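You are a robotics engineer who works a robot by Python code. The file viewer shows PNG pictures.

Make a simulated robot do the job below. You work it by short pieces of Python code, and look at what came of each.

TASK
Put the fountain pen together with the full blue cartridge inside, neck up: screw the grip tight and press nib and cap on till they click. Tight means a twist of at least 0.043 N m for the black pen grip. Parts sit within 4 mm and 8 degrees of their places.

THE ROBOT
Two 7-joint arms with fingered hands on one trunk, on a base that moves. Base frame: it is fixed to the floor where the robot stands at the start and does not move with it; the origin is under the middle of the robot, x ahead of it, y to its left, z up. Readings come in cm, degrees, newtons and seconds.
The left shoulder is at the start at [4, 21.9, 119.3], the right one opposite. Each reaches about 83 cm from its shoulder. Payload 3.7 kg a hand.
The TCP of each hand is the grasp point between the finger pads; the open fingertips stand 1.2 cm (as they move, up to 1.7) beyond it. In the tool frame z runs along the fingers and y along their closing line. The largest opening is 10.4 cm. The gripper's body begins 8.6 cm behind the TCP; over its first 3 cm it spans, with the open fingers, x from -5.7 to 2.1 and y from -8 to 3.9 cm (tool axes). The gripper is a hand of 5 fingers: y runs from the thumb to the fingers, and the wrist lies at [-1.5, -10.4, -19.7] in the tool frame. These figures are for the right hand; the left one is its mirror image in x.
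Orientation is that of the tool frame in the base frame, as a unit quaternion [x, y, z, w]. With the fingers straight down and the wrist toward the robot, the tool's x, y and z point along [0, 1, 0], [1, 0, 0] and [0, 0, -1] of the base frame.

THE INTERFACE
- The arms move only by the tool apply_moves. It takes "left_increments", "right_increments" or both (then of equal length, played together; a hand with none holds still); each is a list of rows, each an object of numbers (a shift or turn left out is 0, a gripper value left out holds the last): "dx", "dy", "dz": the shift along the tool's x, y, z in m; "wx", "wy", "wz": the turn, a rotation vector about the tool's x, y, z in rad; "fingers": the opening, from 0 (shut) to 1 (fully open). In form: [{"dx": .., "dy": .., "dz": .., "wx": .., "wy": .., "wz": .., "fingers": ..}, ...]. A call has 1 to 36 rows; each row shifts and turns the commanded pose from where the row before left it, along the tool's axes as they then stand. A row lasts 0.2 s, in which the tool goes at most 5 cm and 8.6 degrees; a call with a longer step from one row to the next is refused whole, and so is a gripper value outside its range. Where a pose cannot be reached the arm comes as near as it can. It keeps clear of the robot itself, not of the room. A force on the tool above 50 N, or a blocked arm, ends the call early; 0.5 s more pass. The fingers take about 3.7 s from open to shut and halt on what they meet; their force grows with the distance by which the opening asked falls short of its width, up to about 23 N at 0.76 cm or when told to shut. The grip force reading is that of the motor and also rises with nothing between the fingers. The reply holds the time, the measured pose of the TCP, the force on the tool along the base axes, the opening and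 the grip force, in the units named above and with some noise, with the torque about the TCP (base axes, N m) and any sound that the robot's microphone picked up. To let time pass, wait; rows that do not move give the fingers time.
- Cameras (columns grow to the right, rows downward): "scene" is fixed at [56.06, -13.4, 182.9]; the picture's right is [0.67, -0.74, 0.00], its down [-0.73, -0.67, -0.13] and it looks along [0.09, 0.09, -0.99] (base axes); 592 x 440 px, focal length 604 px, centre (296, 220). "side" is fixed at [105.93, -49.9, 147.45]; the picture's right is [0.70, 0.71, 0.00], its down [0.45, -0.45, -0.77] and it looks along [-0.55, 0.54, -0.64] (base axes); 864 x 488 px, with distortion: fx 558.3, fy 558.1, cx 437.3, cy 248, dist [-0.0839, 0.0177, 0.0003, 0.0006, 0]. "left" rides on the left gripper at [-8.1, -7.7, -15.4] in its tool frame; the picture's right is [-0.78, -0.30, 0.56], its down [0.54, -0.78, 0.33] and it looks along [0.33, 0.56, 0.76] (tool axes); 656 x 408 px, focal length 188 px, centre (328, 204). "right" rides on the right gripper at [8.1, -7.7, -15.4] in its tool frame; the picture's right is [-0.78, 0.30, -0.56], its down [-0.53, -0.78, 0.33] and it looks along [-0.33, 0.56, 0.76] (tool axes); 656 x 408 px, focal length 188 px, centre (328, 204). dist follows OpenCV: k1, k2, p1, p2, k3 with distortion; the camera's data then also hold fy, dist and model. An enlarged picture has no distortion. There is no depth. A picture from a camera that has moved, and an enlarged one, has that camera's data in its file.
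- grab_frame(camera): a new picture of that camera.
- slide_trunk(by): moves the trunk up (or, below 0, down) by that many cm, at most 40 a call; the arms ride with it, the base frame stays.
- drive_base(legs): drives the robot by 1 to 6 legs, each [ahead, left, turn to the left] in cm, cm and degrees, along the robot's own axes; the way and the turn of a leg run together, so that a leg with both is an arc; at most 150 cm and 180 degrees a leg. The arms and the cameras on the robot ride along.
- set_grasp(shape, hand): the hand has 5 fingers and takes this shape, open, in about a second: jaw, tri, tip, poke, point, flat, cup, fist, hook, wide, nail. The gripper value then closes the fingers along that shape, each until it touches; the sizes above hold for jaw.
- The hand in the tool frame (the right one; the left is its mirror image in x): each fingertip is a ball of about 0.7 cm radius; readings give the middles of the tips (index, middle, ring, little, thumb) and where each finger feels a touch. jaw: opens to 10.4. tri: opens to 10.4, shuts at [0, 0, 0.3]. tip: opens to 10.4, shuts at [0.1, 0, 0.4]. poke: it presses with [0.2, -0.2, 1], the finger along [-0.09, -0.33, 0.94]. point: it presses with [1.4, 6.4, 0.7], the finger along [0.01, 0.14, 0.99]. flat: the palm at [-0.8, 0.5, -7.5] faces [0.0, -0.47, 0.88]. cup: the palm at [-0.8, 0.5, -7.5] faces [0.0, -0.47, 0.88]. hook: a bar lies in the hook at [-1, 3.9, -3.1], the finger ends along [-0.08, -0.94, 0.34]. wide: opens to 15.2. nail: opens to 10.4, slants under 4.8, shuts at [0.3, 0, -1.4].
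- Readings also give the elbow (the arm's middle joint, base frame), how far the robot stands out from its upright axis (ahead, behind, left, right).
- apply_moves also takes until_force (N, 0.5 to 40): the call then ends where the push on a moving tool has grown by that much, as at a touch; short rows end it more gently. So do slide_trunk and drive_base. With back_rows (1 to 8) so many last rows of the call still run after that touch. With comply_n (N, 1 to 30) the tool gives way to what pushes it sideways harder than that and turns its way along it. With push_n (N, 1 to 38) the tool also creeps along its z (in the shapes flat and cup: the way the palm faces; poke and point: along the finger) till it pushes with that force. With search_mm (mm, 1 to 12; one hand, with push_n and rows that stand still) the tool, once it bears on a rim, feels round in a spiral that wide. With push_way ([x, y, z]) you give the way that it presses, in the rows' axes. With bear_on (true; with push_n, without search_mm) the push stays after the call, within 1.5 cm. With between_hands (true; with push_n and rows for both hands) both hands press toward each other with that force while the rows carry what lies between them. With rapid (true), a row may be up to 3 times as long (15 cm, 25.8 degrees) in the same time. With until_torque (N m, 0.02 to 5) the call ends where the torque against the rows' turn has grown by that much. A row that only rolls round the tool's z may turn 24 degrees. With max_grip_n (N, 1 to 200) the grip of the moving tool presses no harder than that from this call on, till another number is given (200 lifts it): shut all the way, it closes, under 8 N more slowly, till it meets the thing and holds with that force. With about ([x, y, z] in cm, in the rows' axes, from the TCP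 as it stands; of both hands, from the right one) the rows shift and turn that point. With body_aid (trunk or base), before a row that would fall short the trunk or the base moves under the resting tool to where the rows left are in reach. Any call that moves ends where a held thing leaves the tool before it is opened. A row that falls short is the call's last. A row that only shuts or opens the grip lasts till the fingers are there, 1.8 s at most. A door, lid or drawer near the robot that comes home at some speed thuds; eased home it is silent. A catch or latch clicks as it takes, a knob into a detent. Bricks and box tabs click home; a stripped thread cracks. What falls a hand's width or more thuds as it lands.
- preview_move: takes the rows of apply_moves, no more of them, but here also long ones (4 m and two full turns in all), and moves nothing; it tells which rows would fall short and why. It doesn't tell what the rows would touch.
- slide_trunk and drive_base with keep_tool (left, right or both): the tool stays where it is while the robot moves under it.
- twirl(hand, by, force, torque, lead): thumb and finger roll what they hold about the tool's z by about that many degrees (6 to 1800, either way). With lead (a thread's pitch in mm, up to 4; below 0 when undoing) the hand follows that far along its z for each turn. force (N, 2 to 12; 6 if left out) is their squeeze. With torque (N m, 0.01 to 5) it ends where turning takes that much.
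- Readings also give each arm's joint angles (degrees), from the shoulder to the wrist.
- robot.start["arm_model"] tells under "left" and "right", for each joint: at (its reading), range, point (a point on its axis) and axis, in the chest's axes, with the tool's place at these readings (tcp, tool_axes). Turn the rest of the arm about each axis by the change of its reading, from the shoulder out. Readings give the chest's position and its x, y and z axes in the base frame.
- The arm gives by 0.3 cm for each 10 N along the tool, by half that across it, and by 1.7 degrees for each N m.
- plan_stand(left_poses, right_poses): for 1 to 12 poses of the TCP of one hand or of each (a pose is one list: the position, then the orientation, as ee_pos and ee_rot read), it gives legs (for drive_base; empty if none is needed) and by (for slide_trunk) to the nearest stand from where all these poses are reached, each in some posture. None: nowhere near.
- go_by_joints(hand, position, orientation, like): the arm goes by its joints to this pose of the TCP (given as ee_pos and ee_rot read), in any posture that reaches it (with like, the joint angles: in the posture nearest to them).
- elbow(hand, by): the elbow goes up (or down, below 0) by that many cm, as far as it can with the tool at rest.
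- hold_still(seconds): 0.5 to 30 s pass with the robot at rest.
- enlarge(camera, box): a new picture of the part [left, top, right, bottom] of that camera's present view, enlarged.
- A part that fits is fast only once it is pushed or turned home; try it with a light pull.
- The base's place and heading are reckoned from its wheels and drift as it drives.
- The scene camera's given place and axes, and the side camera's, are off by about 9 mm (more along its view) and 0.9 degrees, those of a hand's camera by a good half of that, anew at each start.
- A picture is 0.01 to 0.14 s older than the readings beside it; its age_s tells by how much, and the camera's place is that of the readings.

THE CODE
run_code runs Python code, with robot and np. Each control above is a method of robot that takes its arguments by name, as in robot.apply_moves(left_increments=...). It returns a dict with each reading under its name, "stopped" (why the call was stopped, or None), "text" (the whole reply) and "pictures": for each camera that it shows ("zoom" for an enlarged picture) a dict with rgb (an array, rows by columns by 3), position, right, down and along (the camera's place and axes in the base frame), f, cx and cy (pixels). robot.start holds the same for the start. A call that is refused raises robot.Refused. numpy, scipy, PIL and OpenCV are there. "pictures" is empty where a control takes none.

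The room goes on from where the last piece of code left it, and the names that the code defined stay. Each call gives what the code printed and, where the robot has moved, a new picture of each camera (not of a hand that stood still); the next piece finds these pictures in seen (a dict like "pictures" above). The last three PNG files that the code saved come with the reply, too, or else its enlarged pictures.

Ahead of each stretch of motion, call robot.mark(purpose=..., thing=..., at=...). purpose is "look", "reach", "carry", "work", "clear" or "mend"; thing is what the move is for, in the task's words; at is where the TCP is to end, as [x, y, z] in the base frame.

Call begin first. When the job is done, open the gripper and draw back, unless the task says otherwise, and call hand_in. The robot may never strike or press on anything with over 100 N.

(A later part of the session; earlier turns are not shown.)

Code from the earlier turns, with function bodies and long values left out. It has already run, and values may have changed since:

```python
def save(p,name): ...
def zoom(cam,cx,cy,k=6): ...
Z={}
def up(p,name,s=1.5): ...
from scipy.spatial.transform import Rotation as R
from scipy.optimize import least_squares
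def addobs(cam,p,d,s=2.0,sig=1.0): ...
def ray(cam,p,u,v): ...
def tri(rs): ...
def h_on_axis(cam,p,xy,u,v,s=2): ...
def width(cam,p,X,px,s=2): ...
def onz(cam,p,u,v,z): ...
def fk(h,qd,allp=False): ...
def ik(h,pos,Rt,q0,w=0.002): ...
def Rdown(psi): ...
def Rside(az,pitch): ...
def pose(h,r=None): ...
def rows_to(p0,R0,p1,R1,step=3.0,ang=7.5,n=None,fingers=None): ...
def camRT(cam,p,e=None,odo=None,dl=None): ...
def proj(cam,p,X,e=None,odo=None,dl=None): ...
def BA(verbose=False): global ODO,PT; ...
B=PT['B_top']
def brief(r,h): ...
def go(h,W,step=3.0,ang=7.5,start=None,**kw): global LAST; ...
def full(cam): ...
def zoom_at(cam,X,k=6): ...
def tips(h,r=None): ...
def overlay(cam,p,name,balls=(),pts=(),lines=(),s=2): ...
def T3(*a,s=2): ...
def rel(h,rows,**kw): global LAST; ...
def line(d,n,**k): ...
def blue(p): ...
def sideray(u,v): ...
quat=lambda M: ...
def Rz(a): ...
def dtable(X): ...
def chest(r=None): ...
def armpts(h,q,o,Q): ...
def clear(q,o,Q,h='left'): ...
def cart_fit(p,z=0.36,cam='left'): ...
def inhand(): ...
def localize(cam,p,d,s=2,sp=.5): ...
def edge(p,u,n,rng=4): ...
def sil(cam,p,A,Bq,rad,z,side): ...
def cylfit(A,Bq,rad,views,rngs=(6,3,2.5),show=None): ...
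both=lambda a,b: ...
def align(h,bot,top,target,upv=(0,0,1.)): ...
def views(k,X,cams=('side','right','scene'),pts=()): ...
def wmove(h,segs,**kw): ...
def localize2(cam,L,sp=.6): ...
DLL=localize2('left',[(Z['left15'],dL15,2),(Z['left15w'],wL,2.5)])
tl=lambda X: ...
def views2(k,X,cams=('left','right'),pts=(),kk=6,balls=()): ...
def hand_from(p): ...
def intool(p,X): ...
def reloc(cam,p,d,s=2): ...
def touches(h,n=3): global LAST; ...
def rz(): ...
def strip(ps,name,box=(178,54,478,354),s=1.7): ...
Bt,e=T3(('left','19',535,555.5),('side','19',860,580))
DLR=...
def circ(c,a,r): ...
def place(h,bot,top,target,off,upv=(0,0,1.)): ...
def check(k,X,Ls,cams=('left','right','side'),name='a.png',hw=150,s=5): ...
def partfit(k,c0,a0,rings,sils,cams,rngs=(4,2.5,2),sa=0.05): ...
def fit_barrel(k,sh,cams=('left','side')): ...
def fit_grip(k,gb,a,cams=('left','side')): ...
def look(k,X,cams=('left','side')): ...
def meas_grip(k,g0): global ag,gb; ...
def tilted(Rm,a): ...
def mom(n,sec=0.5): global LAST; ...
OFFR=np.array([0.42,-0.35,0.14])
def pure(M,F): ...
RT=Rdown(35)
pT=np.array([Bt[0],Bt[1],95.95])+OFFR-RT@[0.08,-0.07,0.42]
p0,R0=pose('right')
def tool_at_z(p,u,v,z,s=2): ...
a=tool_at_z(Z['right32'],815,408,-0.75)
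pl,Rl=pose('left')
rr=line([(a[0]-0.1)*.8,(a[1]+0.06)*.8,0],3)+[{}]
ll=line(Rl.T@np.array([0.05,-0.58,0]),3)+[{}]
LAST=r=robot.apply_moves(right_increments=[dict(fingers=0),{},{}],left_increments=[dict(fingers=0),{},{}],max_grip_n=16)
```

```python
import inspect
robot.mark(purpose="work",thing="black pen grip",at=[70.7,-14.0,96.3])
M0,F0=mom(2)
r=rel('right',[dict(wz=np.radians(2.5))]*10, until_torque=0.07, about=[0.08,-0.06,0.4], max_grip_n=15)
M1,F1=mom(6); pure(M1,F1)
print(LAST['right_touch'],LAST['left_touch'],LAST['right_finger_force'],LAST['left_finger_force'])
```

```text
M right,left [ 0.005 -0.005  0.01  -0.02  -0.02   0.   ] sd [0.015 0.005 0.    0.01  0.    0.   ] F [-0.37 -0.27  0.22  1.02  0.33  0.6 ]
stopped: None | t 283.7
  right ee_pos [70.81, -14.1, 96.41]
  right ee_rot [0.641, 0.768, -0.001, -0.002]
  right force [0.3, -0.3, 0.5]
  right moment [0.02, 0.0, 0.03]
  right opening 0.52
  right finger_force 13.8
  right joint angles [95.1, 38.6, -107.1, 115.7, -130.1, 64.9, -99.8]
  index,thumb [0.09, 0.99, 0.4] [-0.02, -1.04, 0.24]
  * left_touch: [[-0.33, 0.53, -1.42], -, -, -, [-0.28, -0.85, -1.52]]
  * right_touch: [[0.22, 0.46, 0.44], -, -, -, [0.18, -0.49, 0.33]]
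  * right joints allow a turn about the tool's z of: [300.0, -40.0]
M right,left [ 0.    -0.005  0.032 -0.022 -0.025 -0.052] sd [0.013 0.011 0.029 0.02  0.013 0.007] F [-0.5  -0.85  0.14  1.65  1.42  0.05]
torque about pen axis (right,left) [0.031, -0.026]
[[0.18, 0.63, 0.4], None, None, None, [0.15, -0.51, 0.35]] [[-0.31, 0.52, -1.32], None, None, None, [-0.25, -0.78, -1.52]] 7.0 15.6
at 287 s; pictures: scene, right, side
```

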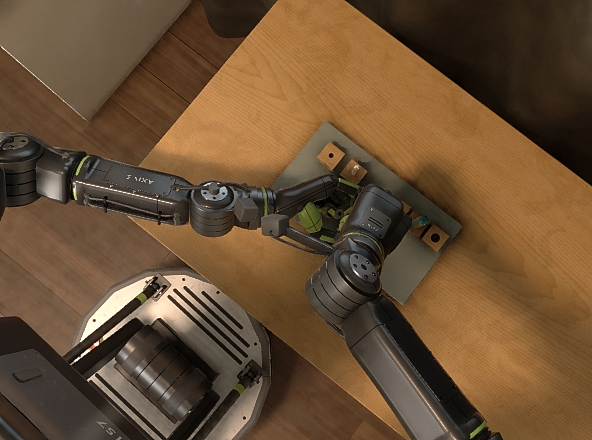

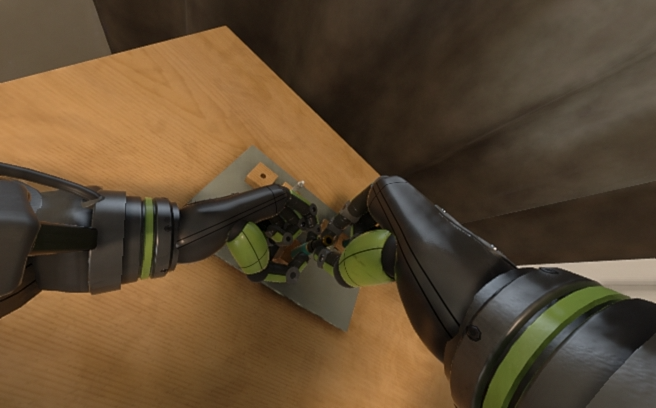

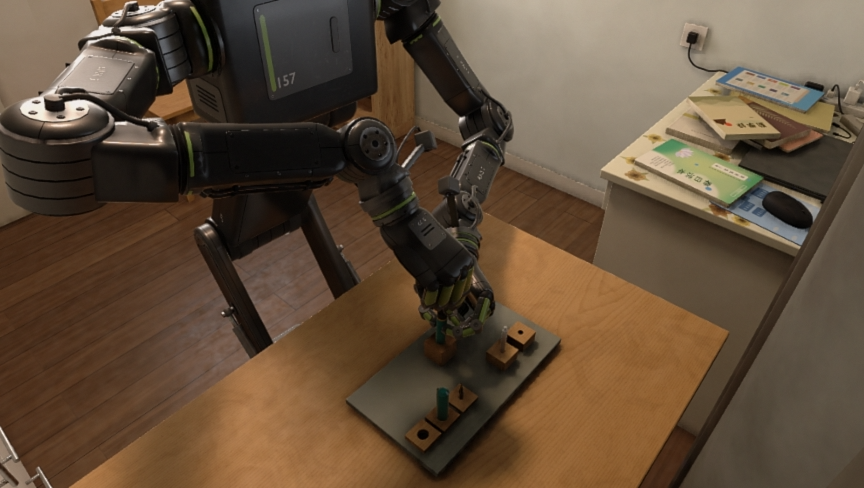

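```python
r=rel('right',[dict(wz=np.radians(2.0),fingers=0.0)]*9, until_torque=0.03, about=[0.12,0.0,0.4], max_grip_n=16)
print(r['left_moment'],r['left_force'],r['left_finger_force'])
for i in range(4):
    LAST=robot.hold_still(seconds=0.5); print(LAST['right_moment'],LAST['left_moment'],LAST['right_mean force'],LAST['left_mean force'],LAST['right_finger_force'],LAST.get('heard'))
    pure(np.array(LAST['right_moment']+LAST['left_moment']),np.array(LAST['right_mean force']+LAST['left_mean force']))
```

```text
stopped: None | t 289.0
  right ee_pos [70.64, -14.14, 96.35]
  right ee_rot [0.753, 0.658, -0.001, 0.0]
  right force [-1.1, -0.7, -0.1]
  right moment [-0.02, 0.0, 0.0]
  right opening 0.39
  right finger_force 7.1
  right joint angles [94.0, 33.2, -105.4, 114.9, -130.4, 79.3, -81.9]
  index,thumb [0.09, 0.99, 0.4] [-0.07, -0.92, 0.32]
  * left_touch: [[-0.33, 0.52, -1.43], -, -, -, [-0.32, -0.76, -1.49]]
  * right_touch: [[0.13, 0.52, 0.43], -, -, -, [0.24, -0.36, 0.24]]
  * right joints allow a turn about the tool's z of: [290.0, -60.0]
[-0.01, 0.0, -0.06] [1.7, 1.5, 0.0] 16.0
[-0.01, 0.02, 0.01] [0.0, 0.0, -0.05] [-0.73, -1.46, -0.08] [1.6, 1.94, 0.6] 7.1 None
torque about pen axis (right,left) [0.008, -0.024]
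[-0.02, -0.01, 0.01] [0.0, -0.04, -0.04] [-0.96, -1.13, 0.32] [1.82, 1.82, 1.01] 6.9 None
torque about pen axis (right,left) [0.007, -0.01]
[-0.02, -0.02, 0.05] [-0.04, -0.01, -0.05] [-0.87, -1.42, 0.44] [2.03, 1.84, 0.04] 7.5 None
torque about pen axis (right,left) [0.049, -0.017]
[-0.02, -0.04, 0.06] [-0.01, 0.0, -0.06] [-1.1, -1.02, 0.18] [2.41, 1.76, 0.18] 7.0 None
torque about pen axis (right,left) [0.058, -0.023]
at 291 s; pictures: scene, right, side
```

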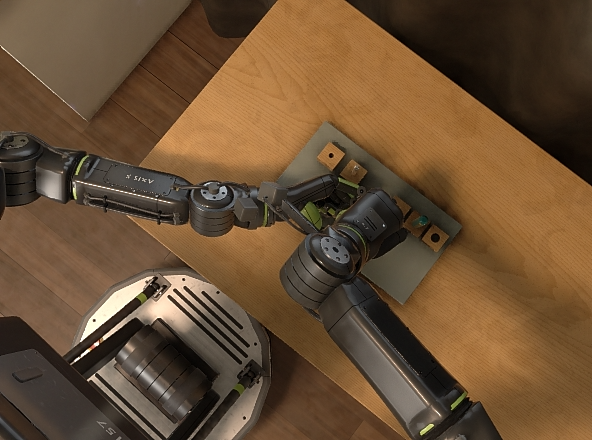

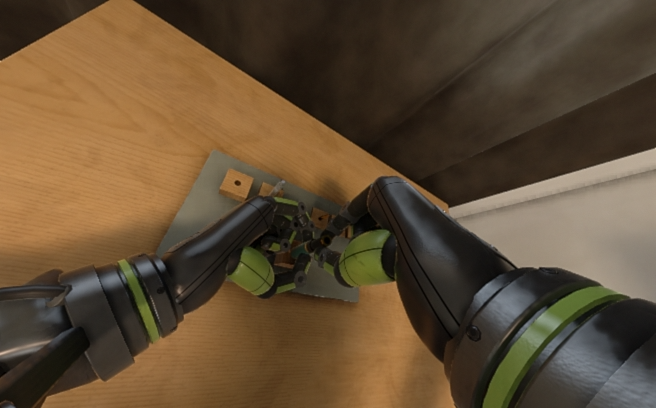

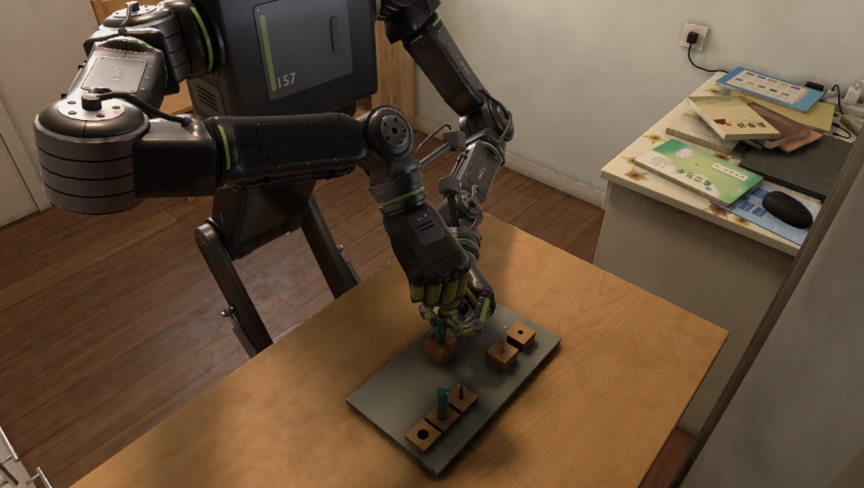

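```python
X=np.array([70.26,-13.65,96.0])
T=tips('right')-OFFR
views2('34',X,cams=('right','left','side'),balls=[(T[0],0.7),(T[4],0.7)])
touches('right',4)
```

```text
touch mean [[0.3, 0.53, 0.36], [0.31, -0.53, 0.31]] tips [0.04, 0.91, 0.48] [0.01, -1.03, 0.31] F [-1.38, -1.7, -0.03]
at 293 s; pictures: scene, side, a.png, b.png, c.png
```

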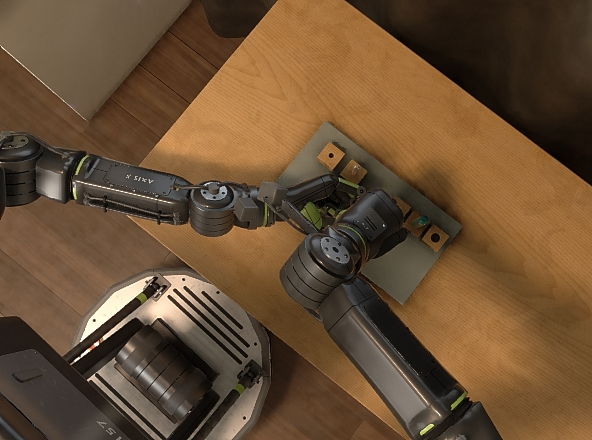

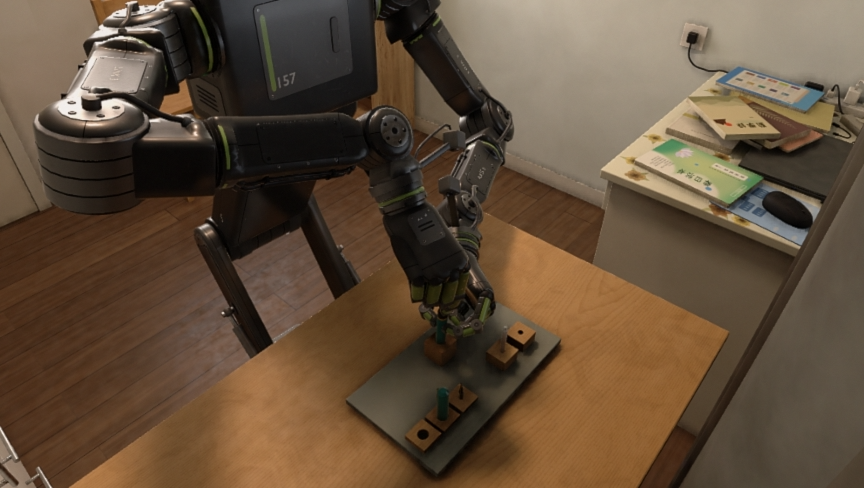

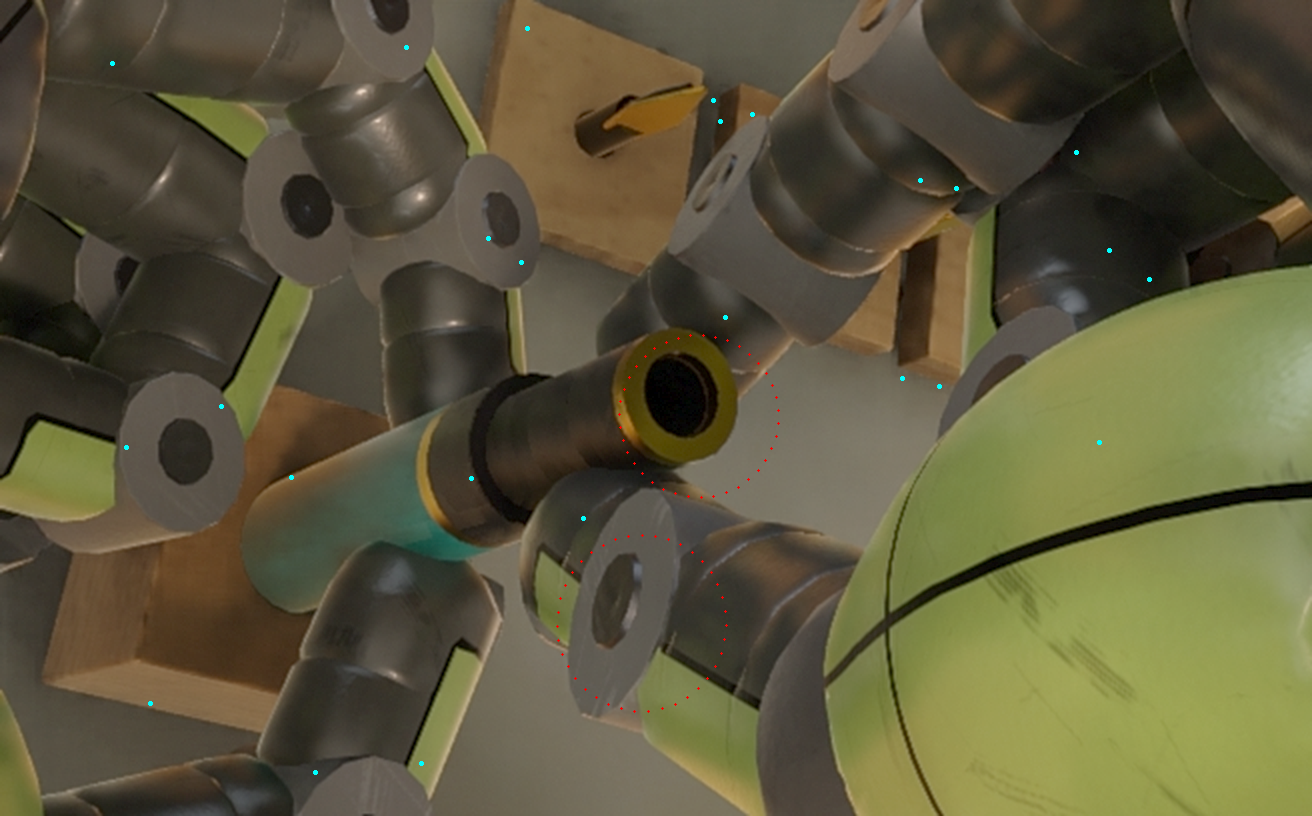

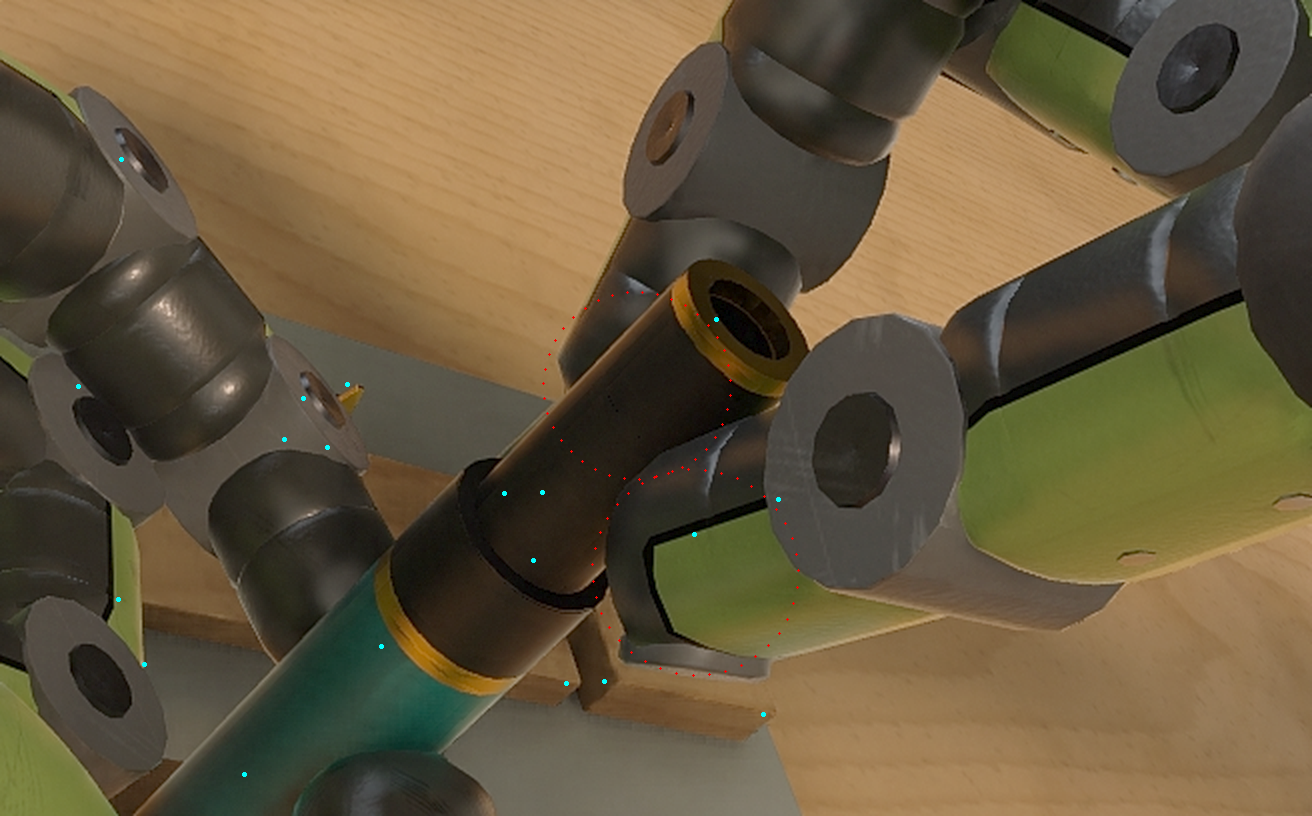

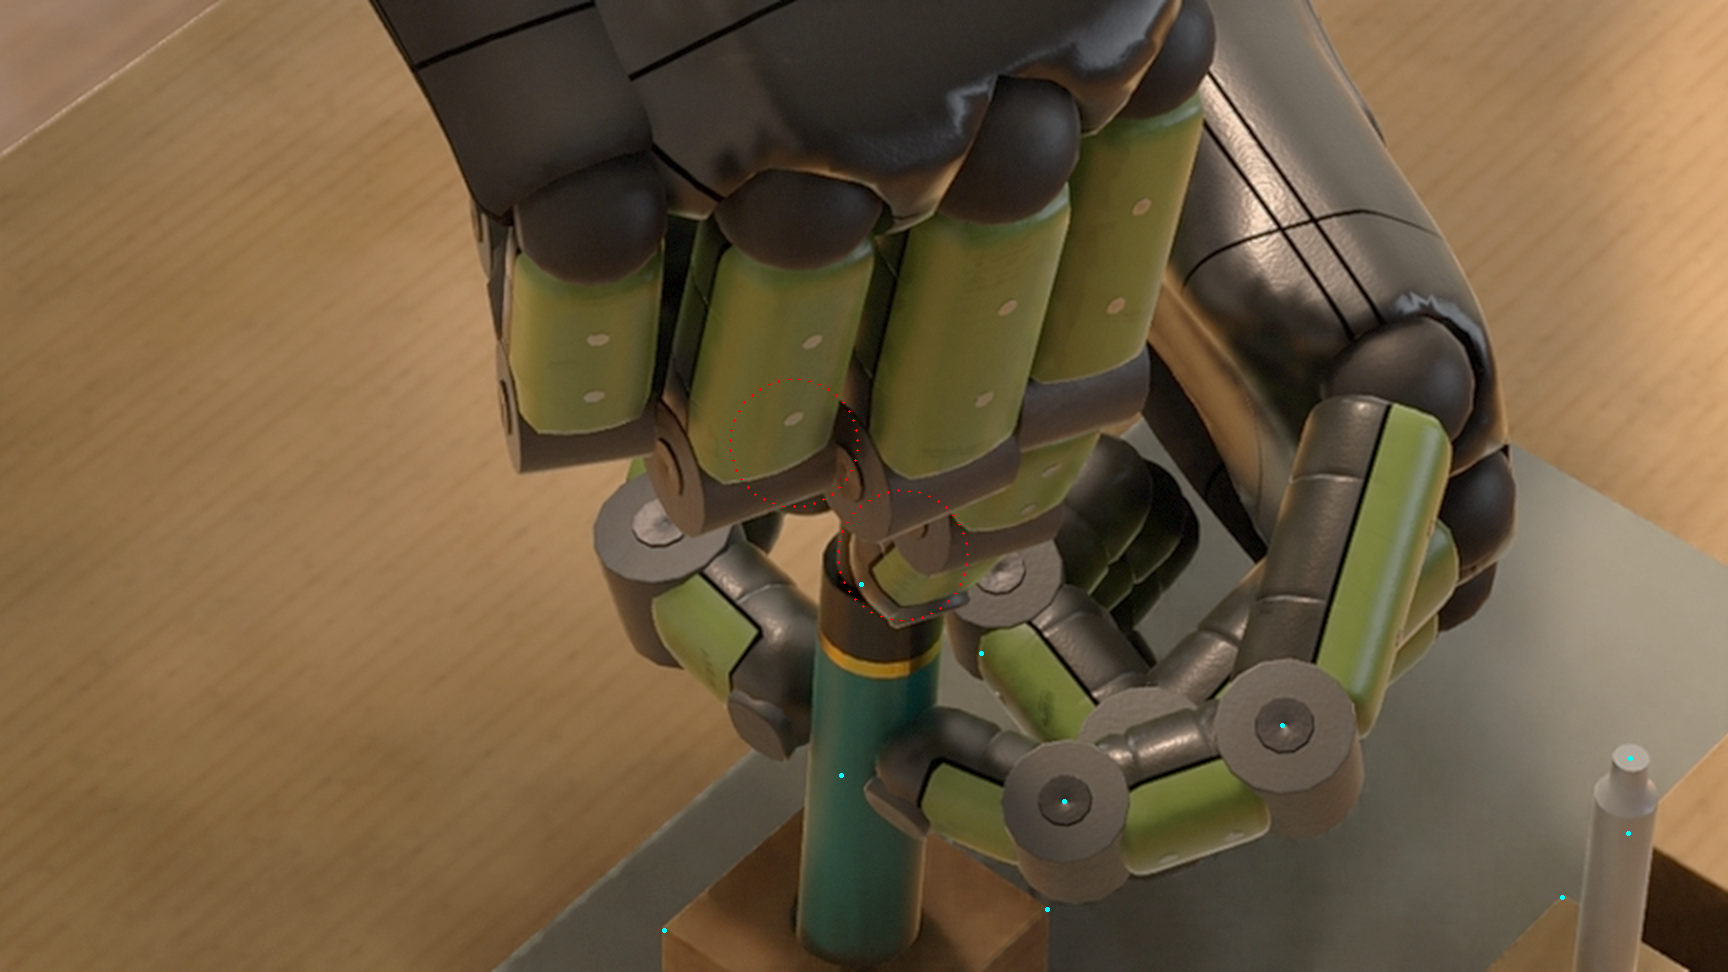

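```python
robot.mark(purpose="mend",thing="black pen grip",at=[70.7,-13.9,94.7])
r=rel('right',[dict(fingers=0.17)])
X=np.array([70.26,-13.65,95.0])
T=tips('right')-OFFR
views2('35',X,cams=('right','left','side'),balls=[(T[0],0.7),(T[4],0.7)])
print(LAST['left_touch'],LAST['left_fingertips'],LAST['left_force'],LAST['left_ee_pos'])
```

```text
stopped: None | t 294.3
  right ee_pos [70.61, -14.14, 96.36]
  right ee_rot [0.753, 0.658, -0.002, -0.001]
  right force [0.2, -0.1, -0.5]
  right moment [0.02, 0.01, 0.0]
  right opening 1.76
  right finger_force 0.0
  right joint angles [94.0, 33.2, -105.4, 114.8, -130.3, 79.3, -82.0]
  index,thumb [-0.08, 1.66, 0.44] [-0.04, -1.73, 0.28]
  * left_mean force: [0.75, 0.53, 0.1]
  * left_touch: [[-0.64, 0.36, -1.48], -, -, -, [-0.37, -0.81, -1.49]]
  * right_mean force: [-0.33, -0.54, -0.24]
  * right joints allow a turn about the tool's z of: [290.0, -60.0]
[[-0.64, 0.36, -1.48], None, None, None, [-0.37, -0.81, -1.49]] [[-0.68, 0.79, -1.37], [0.87, -0.19, -5.81], [2.43, -0.36, -6.62], [3.69, -0.6, -7.01], [-0.26, -1.29, -1.49]] [-0.6, -0.8, 0.3] [70.88, -15.35, 91.72]
at 294 s; pictures: scene, right, side, a.png, b.png, c.png
```

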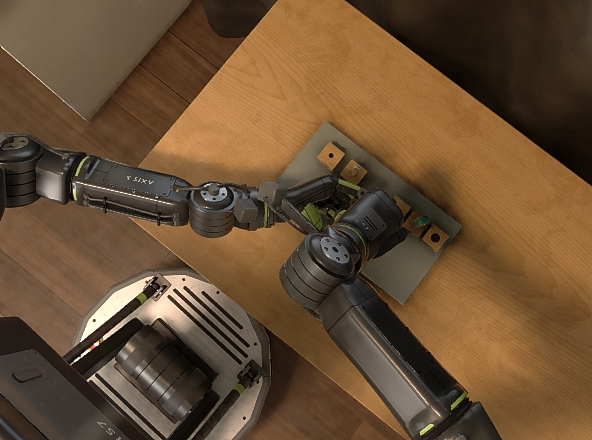

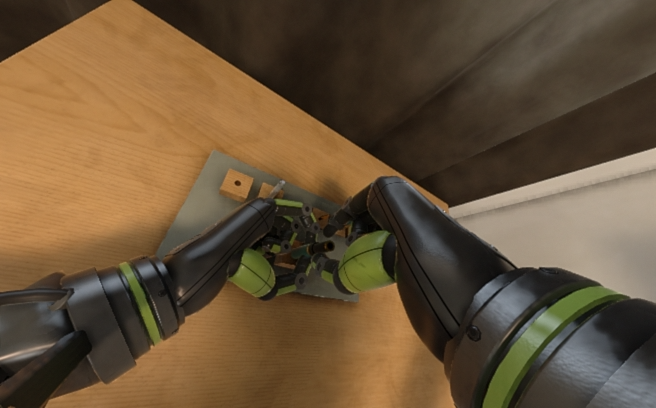

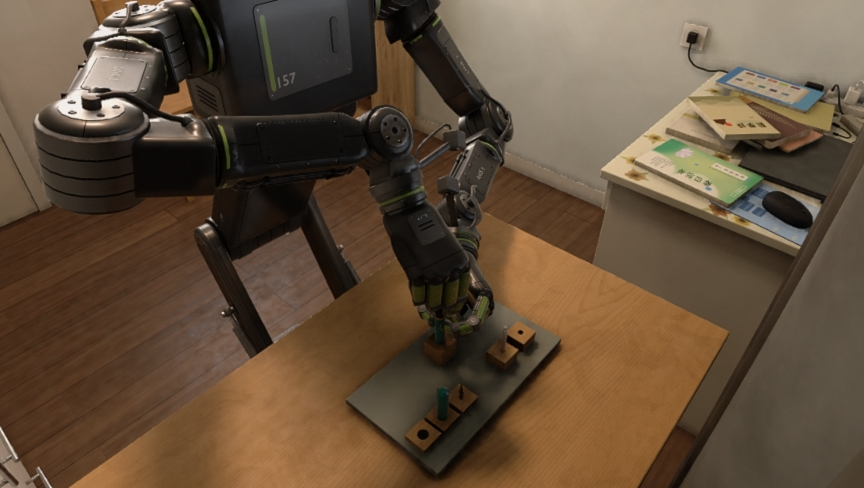

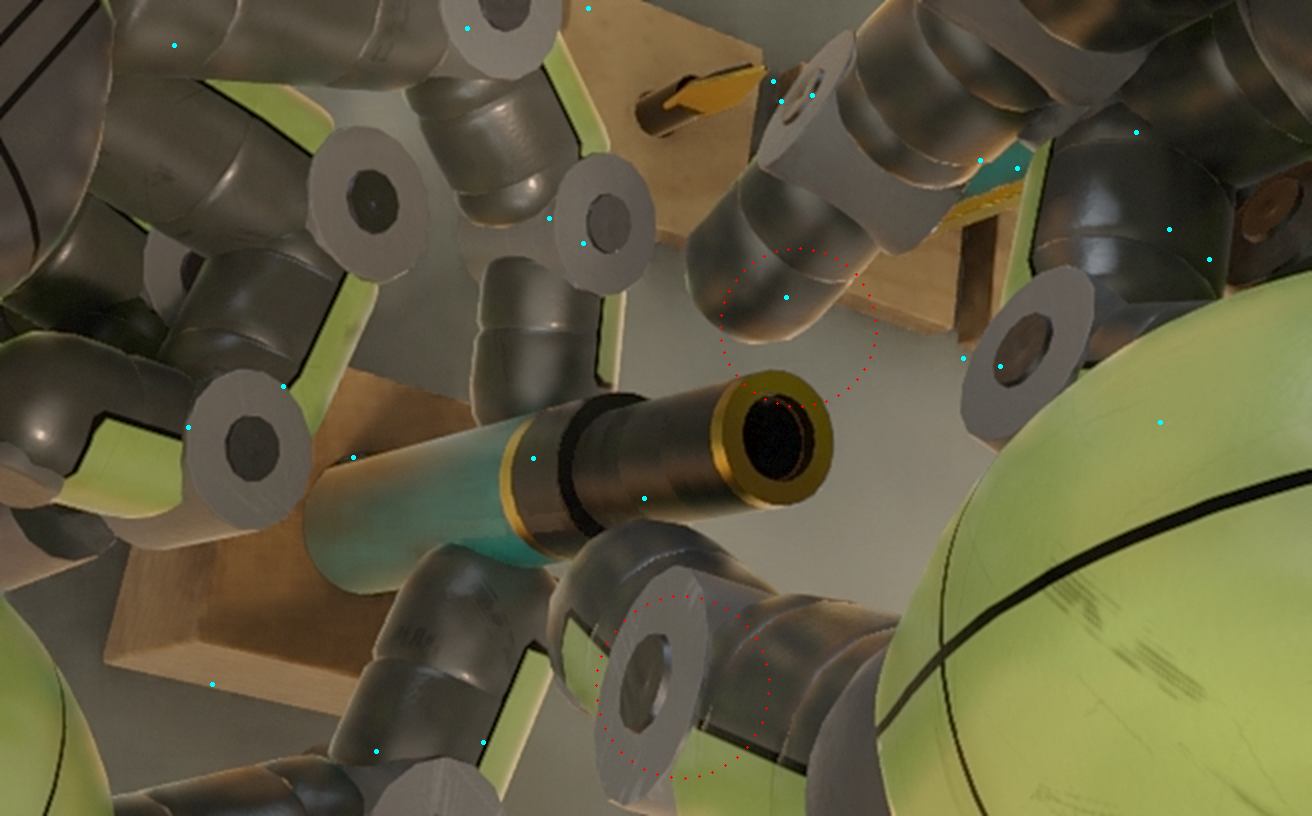

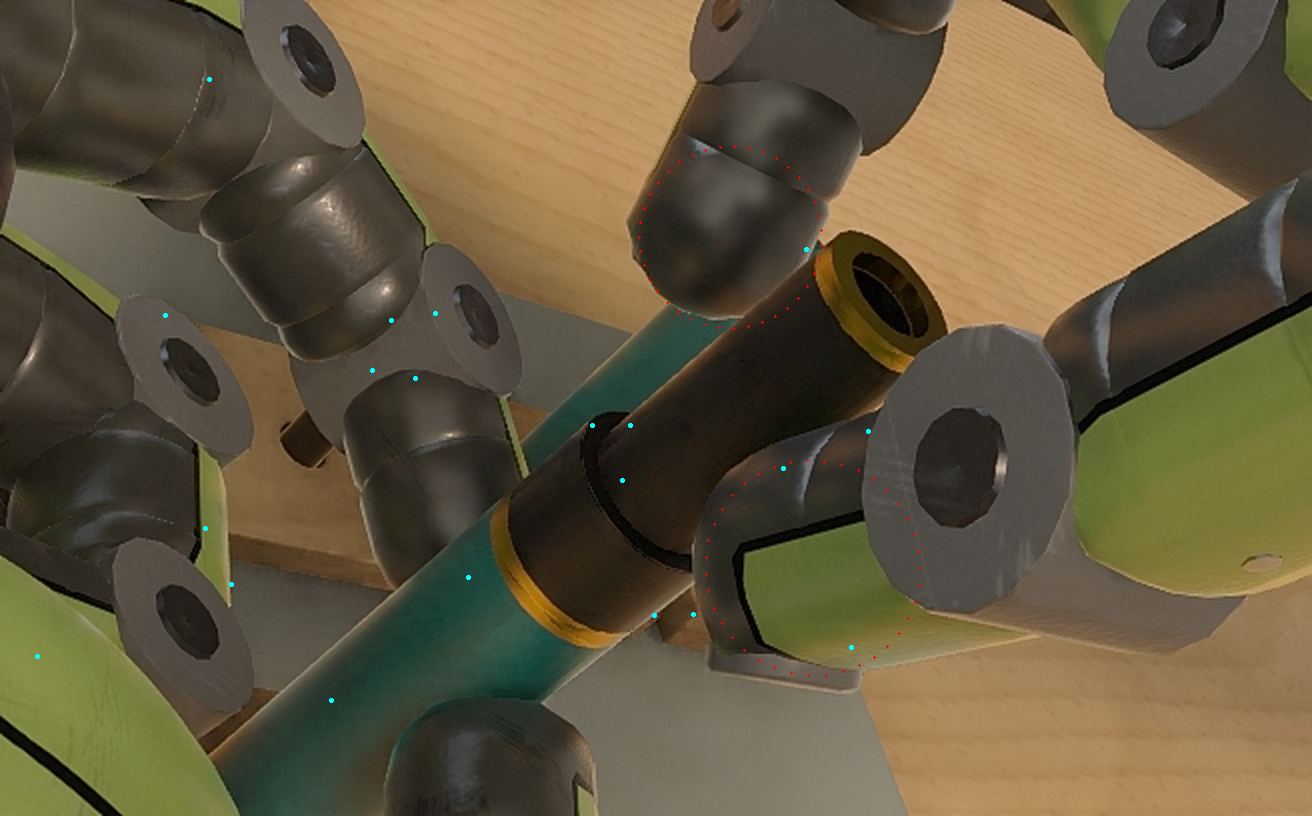

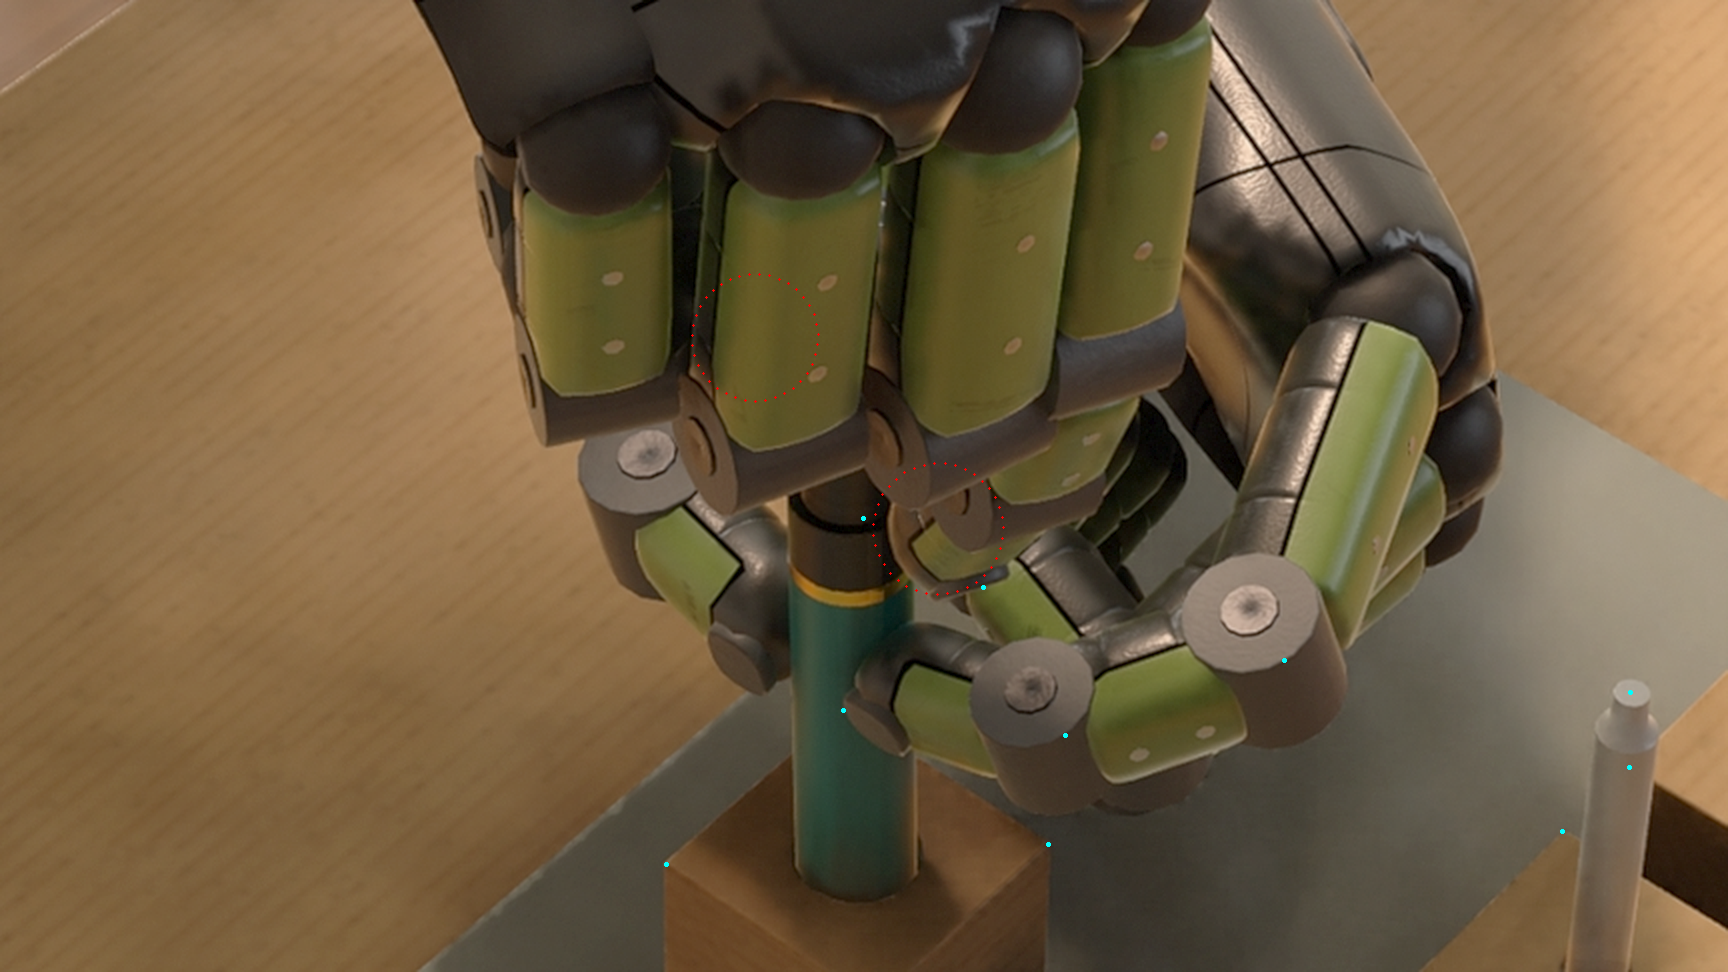

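```python
p=Z['right35']
print(tool_at_z(p,778,438,-0.78),tool_at_z(p,618,465,1.72))
print({n:(proj('right',p,PT[n])*2).round().tolist() for n in PT if n[0] in 'NBC'})
pl=Z['left35']
print({n:(proj('left',pl,PT[n])*2).round().tolist() for n in PT if n[0] in 'NBCG'})
print(DLR,DLL)
print(hand_from(p)[0],pose('right')[0]-OFFR)
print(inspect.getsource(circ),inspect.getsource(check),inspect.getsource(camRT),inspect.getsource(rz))
```

```text
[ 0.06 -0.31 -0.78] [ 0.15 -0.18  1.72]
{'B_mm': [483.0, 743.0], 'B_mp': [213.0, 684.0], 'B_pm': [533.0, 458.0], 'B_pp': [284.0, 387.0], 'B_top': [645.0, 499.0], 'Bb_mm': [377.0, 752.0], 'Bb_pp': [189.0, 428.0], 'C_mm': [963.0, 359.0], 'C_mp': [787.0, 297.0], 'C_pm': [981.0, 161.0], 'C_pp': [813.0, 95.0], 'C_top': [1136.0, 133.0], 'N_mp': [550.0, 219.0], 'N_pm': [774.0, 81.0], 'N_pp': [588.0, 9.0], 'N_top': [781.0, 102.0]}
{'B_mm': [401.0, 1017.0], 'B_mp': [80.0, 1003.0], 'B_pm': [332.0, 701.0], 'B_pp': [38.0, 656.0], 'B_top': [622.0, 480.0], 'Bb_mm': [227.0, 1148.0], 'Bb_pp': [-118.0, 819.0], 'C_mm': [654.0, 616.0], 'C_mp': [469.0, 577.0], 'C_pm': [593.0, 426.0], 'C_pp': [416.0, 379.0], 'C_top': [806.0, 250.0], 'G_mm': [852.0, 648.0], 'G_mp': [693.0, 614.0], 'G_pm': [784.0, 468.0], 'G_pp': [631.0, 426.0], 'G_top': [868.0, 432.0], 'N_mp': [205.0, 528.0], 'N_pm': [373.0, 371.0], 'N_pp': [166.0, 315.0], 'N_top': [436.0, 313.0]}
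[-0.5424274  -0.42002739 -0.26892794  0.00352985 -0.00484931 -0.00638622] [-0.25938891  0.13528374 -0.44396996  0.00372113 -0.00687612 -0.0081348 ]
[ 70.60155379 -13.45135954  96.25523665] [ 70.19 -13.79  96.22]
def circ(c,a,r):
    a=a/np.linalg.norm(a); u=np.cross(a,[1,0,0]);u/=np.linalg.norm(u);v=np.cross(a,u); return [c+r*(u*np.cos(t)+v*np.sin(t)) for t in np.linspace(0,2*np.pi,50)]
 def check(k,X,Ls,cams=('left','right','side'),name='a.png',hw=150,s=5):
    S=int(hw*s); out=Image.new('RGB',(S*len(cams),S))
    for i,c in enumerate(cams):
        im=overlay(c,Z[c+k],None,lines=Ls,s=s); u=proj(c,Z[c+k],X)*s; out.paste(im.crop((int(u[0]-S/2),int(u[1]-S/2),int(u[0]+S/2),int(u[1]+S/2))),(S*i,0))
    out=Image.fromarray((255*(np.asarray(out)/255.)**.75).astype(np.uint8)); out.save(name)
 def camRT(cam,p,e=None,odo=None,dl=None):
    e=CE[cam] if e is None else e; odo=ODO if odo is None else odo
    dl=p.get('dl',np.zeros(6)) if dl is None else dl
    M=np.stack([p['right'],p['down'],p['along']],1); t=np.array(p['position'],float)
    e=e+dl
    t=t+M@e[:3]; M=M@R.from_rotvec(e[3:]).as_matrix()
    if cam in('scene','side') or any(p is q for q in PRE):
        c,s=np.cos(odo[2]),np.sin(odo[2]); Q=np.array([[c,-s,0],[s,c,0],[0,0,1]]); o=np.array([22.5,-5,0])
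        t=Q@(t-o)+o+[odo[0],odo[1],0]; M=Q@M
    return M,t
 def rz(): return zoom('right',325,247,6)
at 294 s; pictures: none, as the robot has not moved
```

```python
def fixR(p,off=None):
    off=OFFR if off is None else off
    p0,R0=pose('right')
    def f(x):
        p['dl']=x; t,M=hand_from(p); return np.concatenate([t-(p0-off),20*R.from_matrix(R0.T@M).as_rotvec()])
    o=least_squares(f,np.zeros(6)); p['dl']=o.x; return o.x
p=Z['right35']; fixR(p)
print({n:(proj('right',p,PT[n])*2).round().tolist() for n in ('N_top','N_pm','B_mp','C_mm','B_mm')})
DLR=reloc('right',p,{'N_top':(767,68),'N_pm':(763,48),'B_mp':(197,637)})
print('hand',hand_from(p)[0],pose('right')[0]-hand_from(p)[0])
overlay('right',p,'a.png',pts=list(PT.values()))
Z['left35w']=zoom_at('left',np.array([74,-14,89.]),3); Z['left35w']['dl']=DLL
overlay('left',Z['left35w'],'b.png',pts=list(PT.values()))
print({n:(proj('left',Z['left35w'],PT[n])*2).round().tolist() for n in PT})
```

```text
{'N_top': [763.0, 64.0], 'N_pm': [757.0, 48.0], 'B_mp': [194.0, 635.0], 'C_mm': [945.0, 326.0], 'B_mm': [464.0, 697.0]}
right change [ 0.   -0.03  0.01] [-0.01 -0.11 -0.05] res 1.0
hand [ 70.2115747  -13.75679097  96.19928136] [ 0.3984253  -0.38320903  0.16071864]
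{'B_mm': [768.0, 662.0], 'B_mp': [608.0, 655.0], 'B_pm': [734.0, 503.0], 'B_pp': [587.0, 481.0], 'B_top': [879.0, 393.0], 'Bb_mm': [681.0, 727.0], 'Bb_pp': [509.0, 562.0], 'C_mm': [895.0, 461.0], 'C_mp': [802.0, 442.0], 'C_pm': [864.0, 366.0], 'C_pp': [776.0, 342.0], 'C_top': [971.0, 278.0], 'G_mm': [994.0, 477.0], 'G_mp': [915.0, 460.0], 'G_pm': [960.0, 387.0], 'G_pp': [883.0, 366.0], 'G_top': [1002.0, 369.0], 'N_mp': [670.0, 417.0], 'N_pm': [754.0, 338.0], 'N_pp': [651.0, 311.0], 'N_top': [786.0, 310.0], 'U_mm': [181.0, 264.0], 'U_mp': [-58.0, 208.0], 'U_pm': [199.0, 134.0], 'U_pp': [-12.0, 72.0], 'U_top': [176.0, -56.0], 'W_mm': [446.0, 326.0], 'W_mp': [268.0, 285.0], 'W_pm': [441.0, 207.0], 'W_pp': [279.0, 158.0], 'W_top': [476.0, 60.0], 'Lmid': [683.0, 445.0], 'Lidx': [764.0, 313.0], 'Lpip': [673.0, 193.0]}
at 294 s; pictures: a.png, b.png
```

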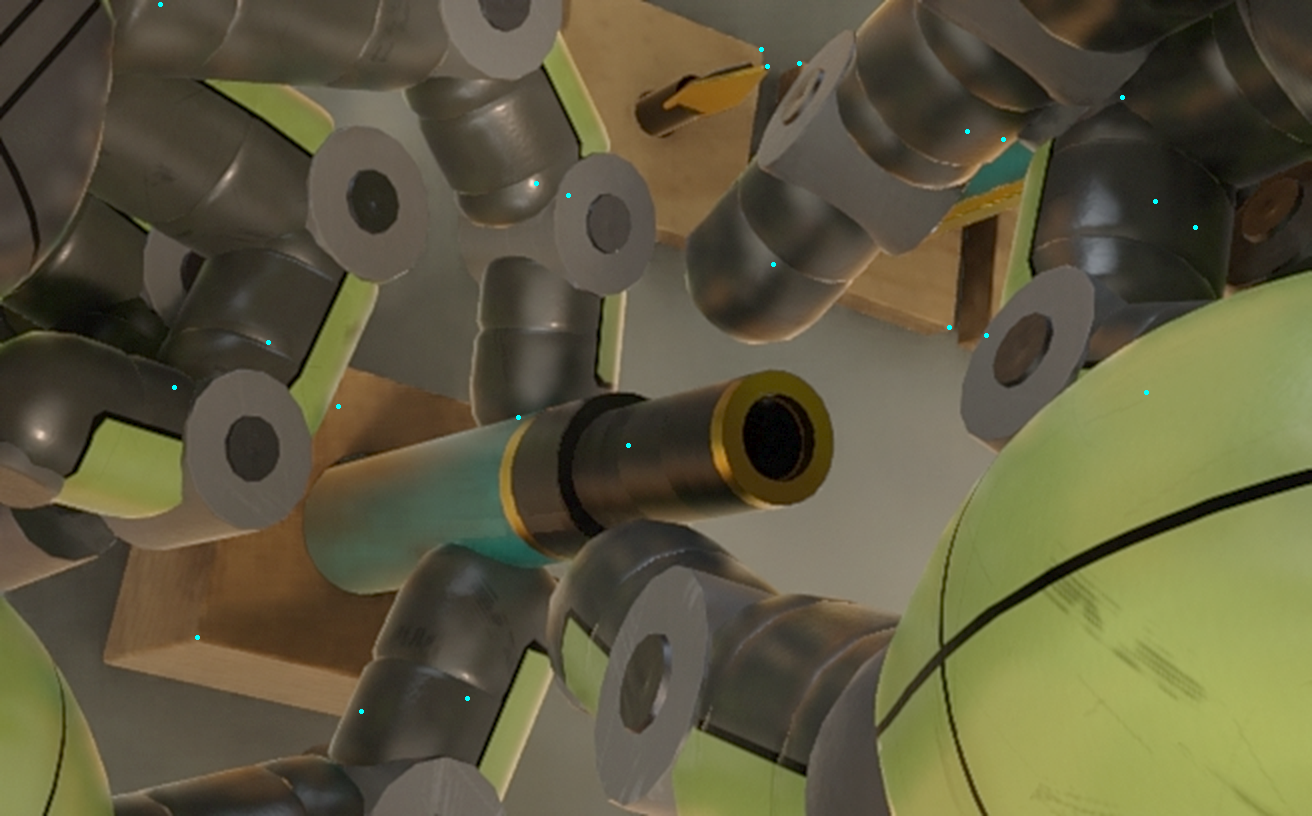

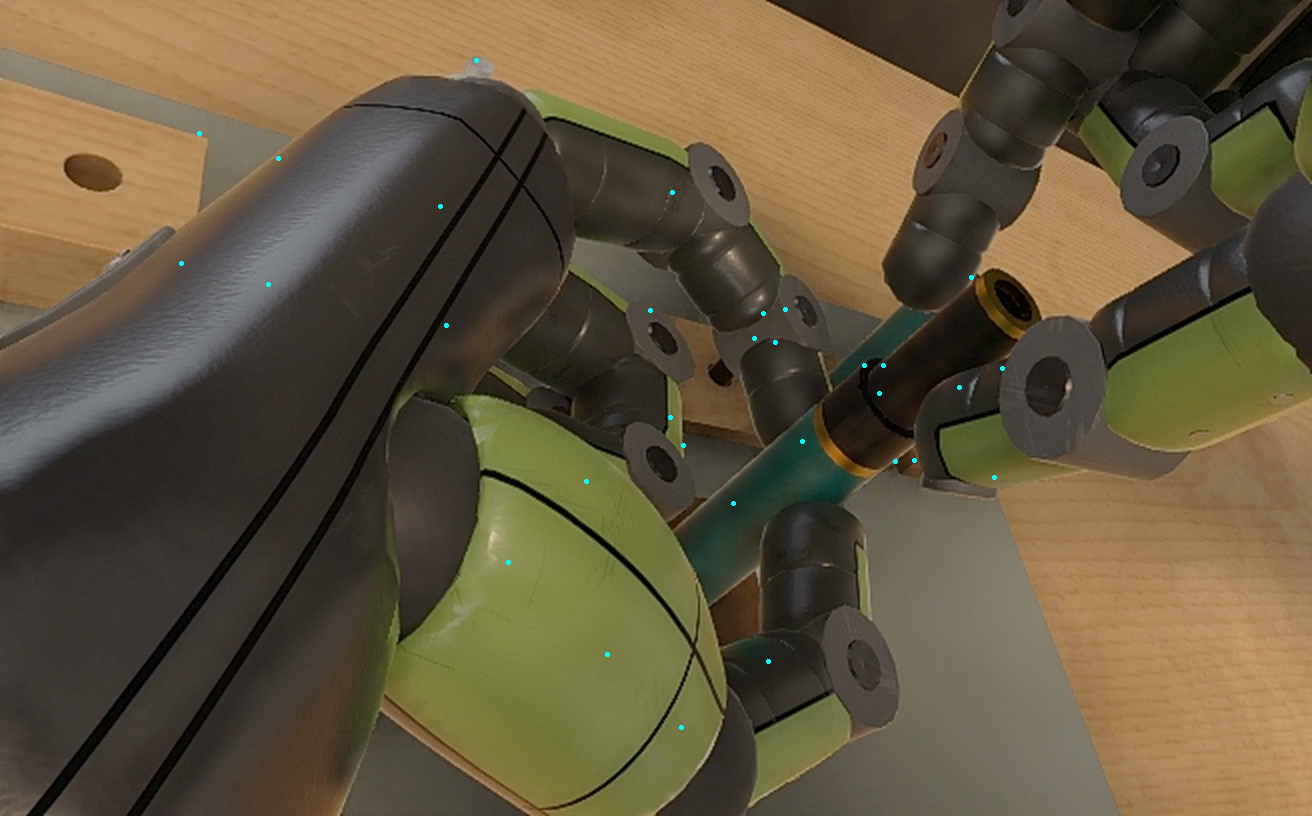

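```python
DLL=reloc('left',Z['left34'],{'N_top':(361,388),'G_mm':(775,718),'C_mm':(578,687)})
Z['left35w']['dl']=DLL.copy()
DLL=reloc('left',Z['left35w'],{'U_pm':(208,137),'W_top':(483,64)})
Z['left35']['dl']=DLL.copy()
top=T3(('right','35',778,438),('left','35',890,295)); print(top)
col=T3(('right','35',618,465),('left','35',655,490),('side','35',851,497)); print(col)
print(intool(p,top[0]),intool(p,col[0]))
a=top[0]-col[0]; a/=np.linalg.norm(a); print(a)
check('35',col[0]+[0,0,.8],[circ(top[0],a,.55),circ(top[0],a,.34),circ(col[0],a,.7),circ(col[0]-a*.95,a,.7)],hw=260,s=2.5)
```

```text
left change [-0.11 -0.02  0.01] [ 0.05 -0.1  -0.01] res 0.2
left change [ 0.04 -0.02 -0.03] [ 0.01 -0.03  0.  ] res 0.5
(array([ 69.8348473 , -13.48098737,  97.24123203]), [0.022, 0.022])
(array([ 70.03448496, -13.58694403,  94.61829464]), [0.068, 0.065, 0.037])
[ 0.22 -0.42 -1.04] [ 0.15 -0.19  1.58]
[-0.07583125  0.04024704  0.99630808]
at 294 s; pictures: a.png
```

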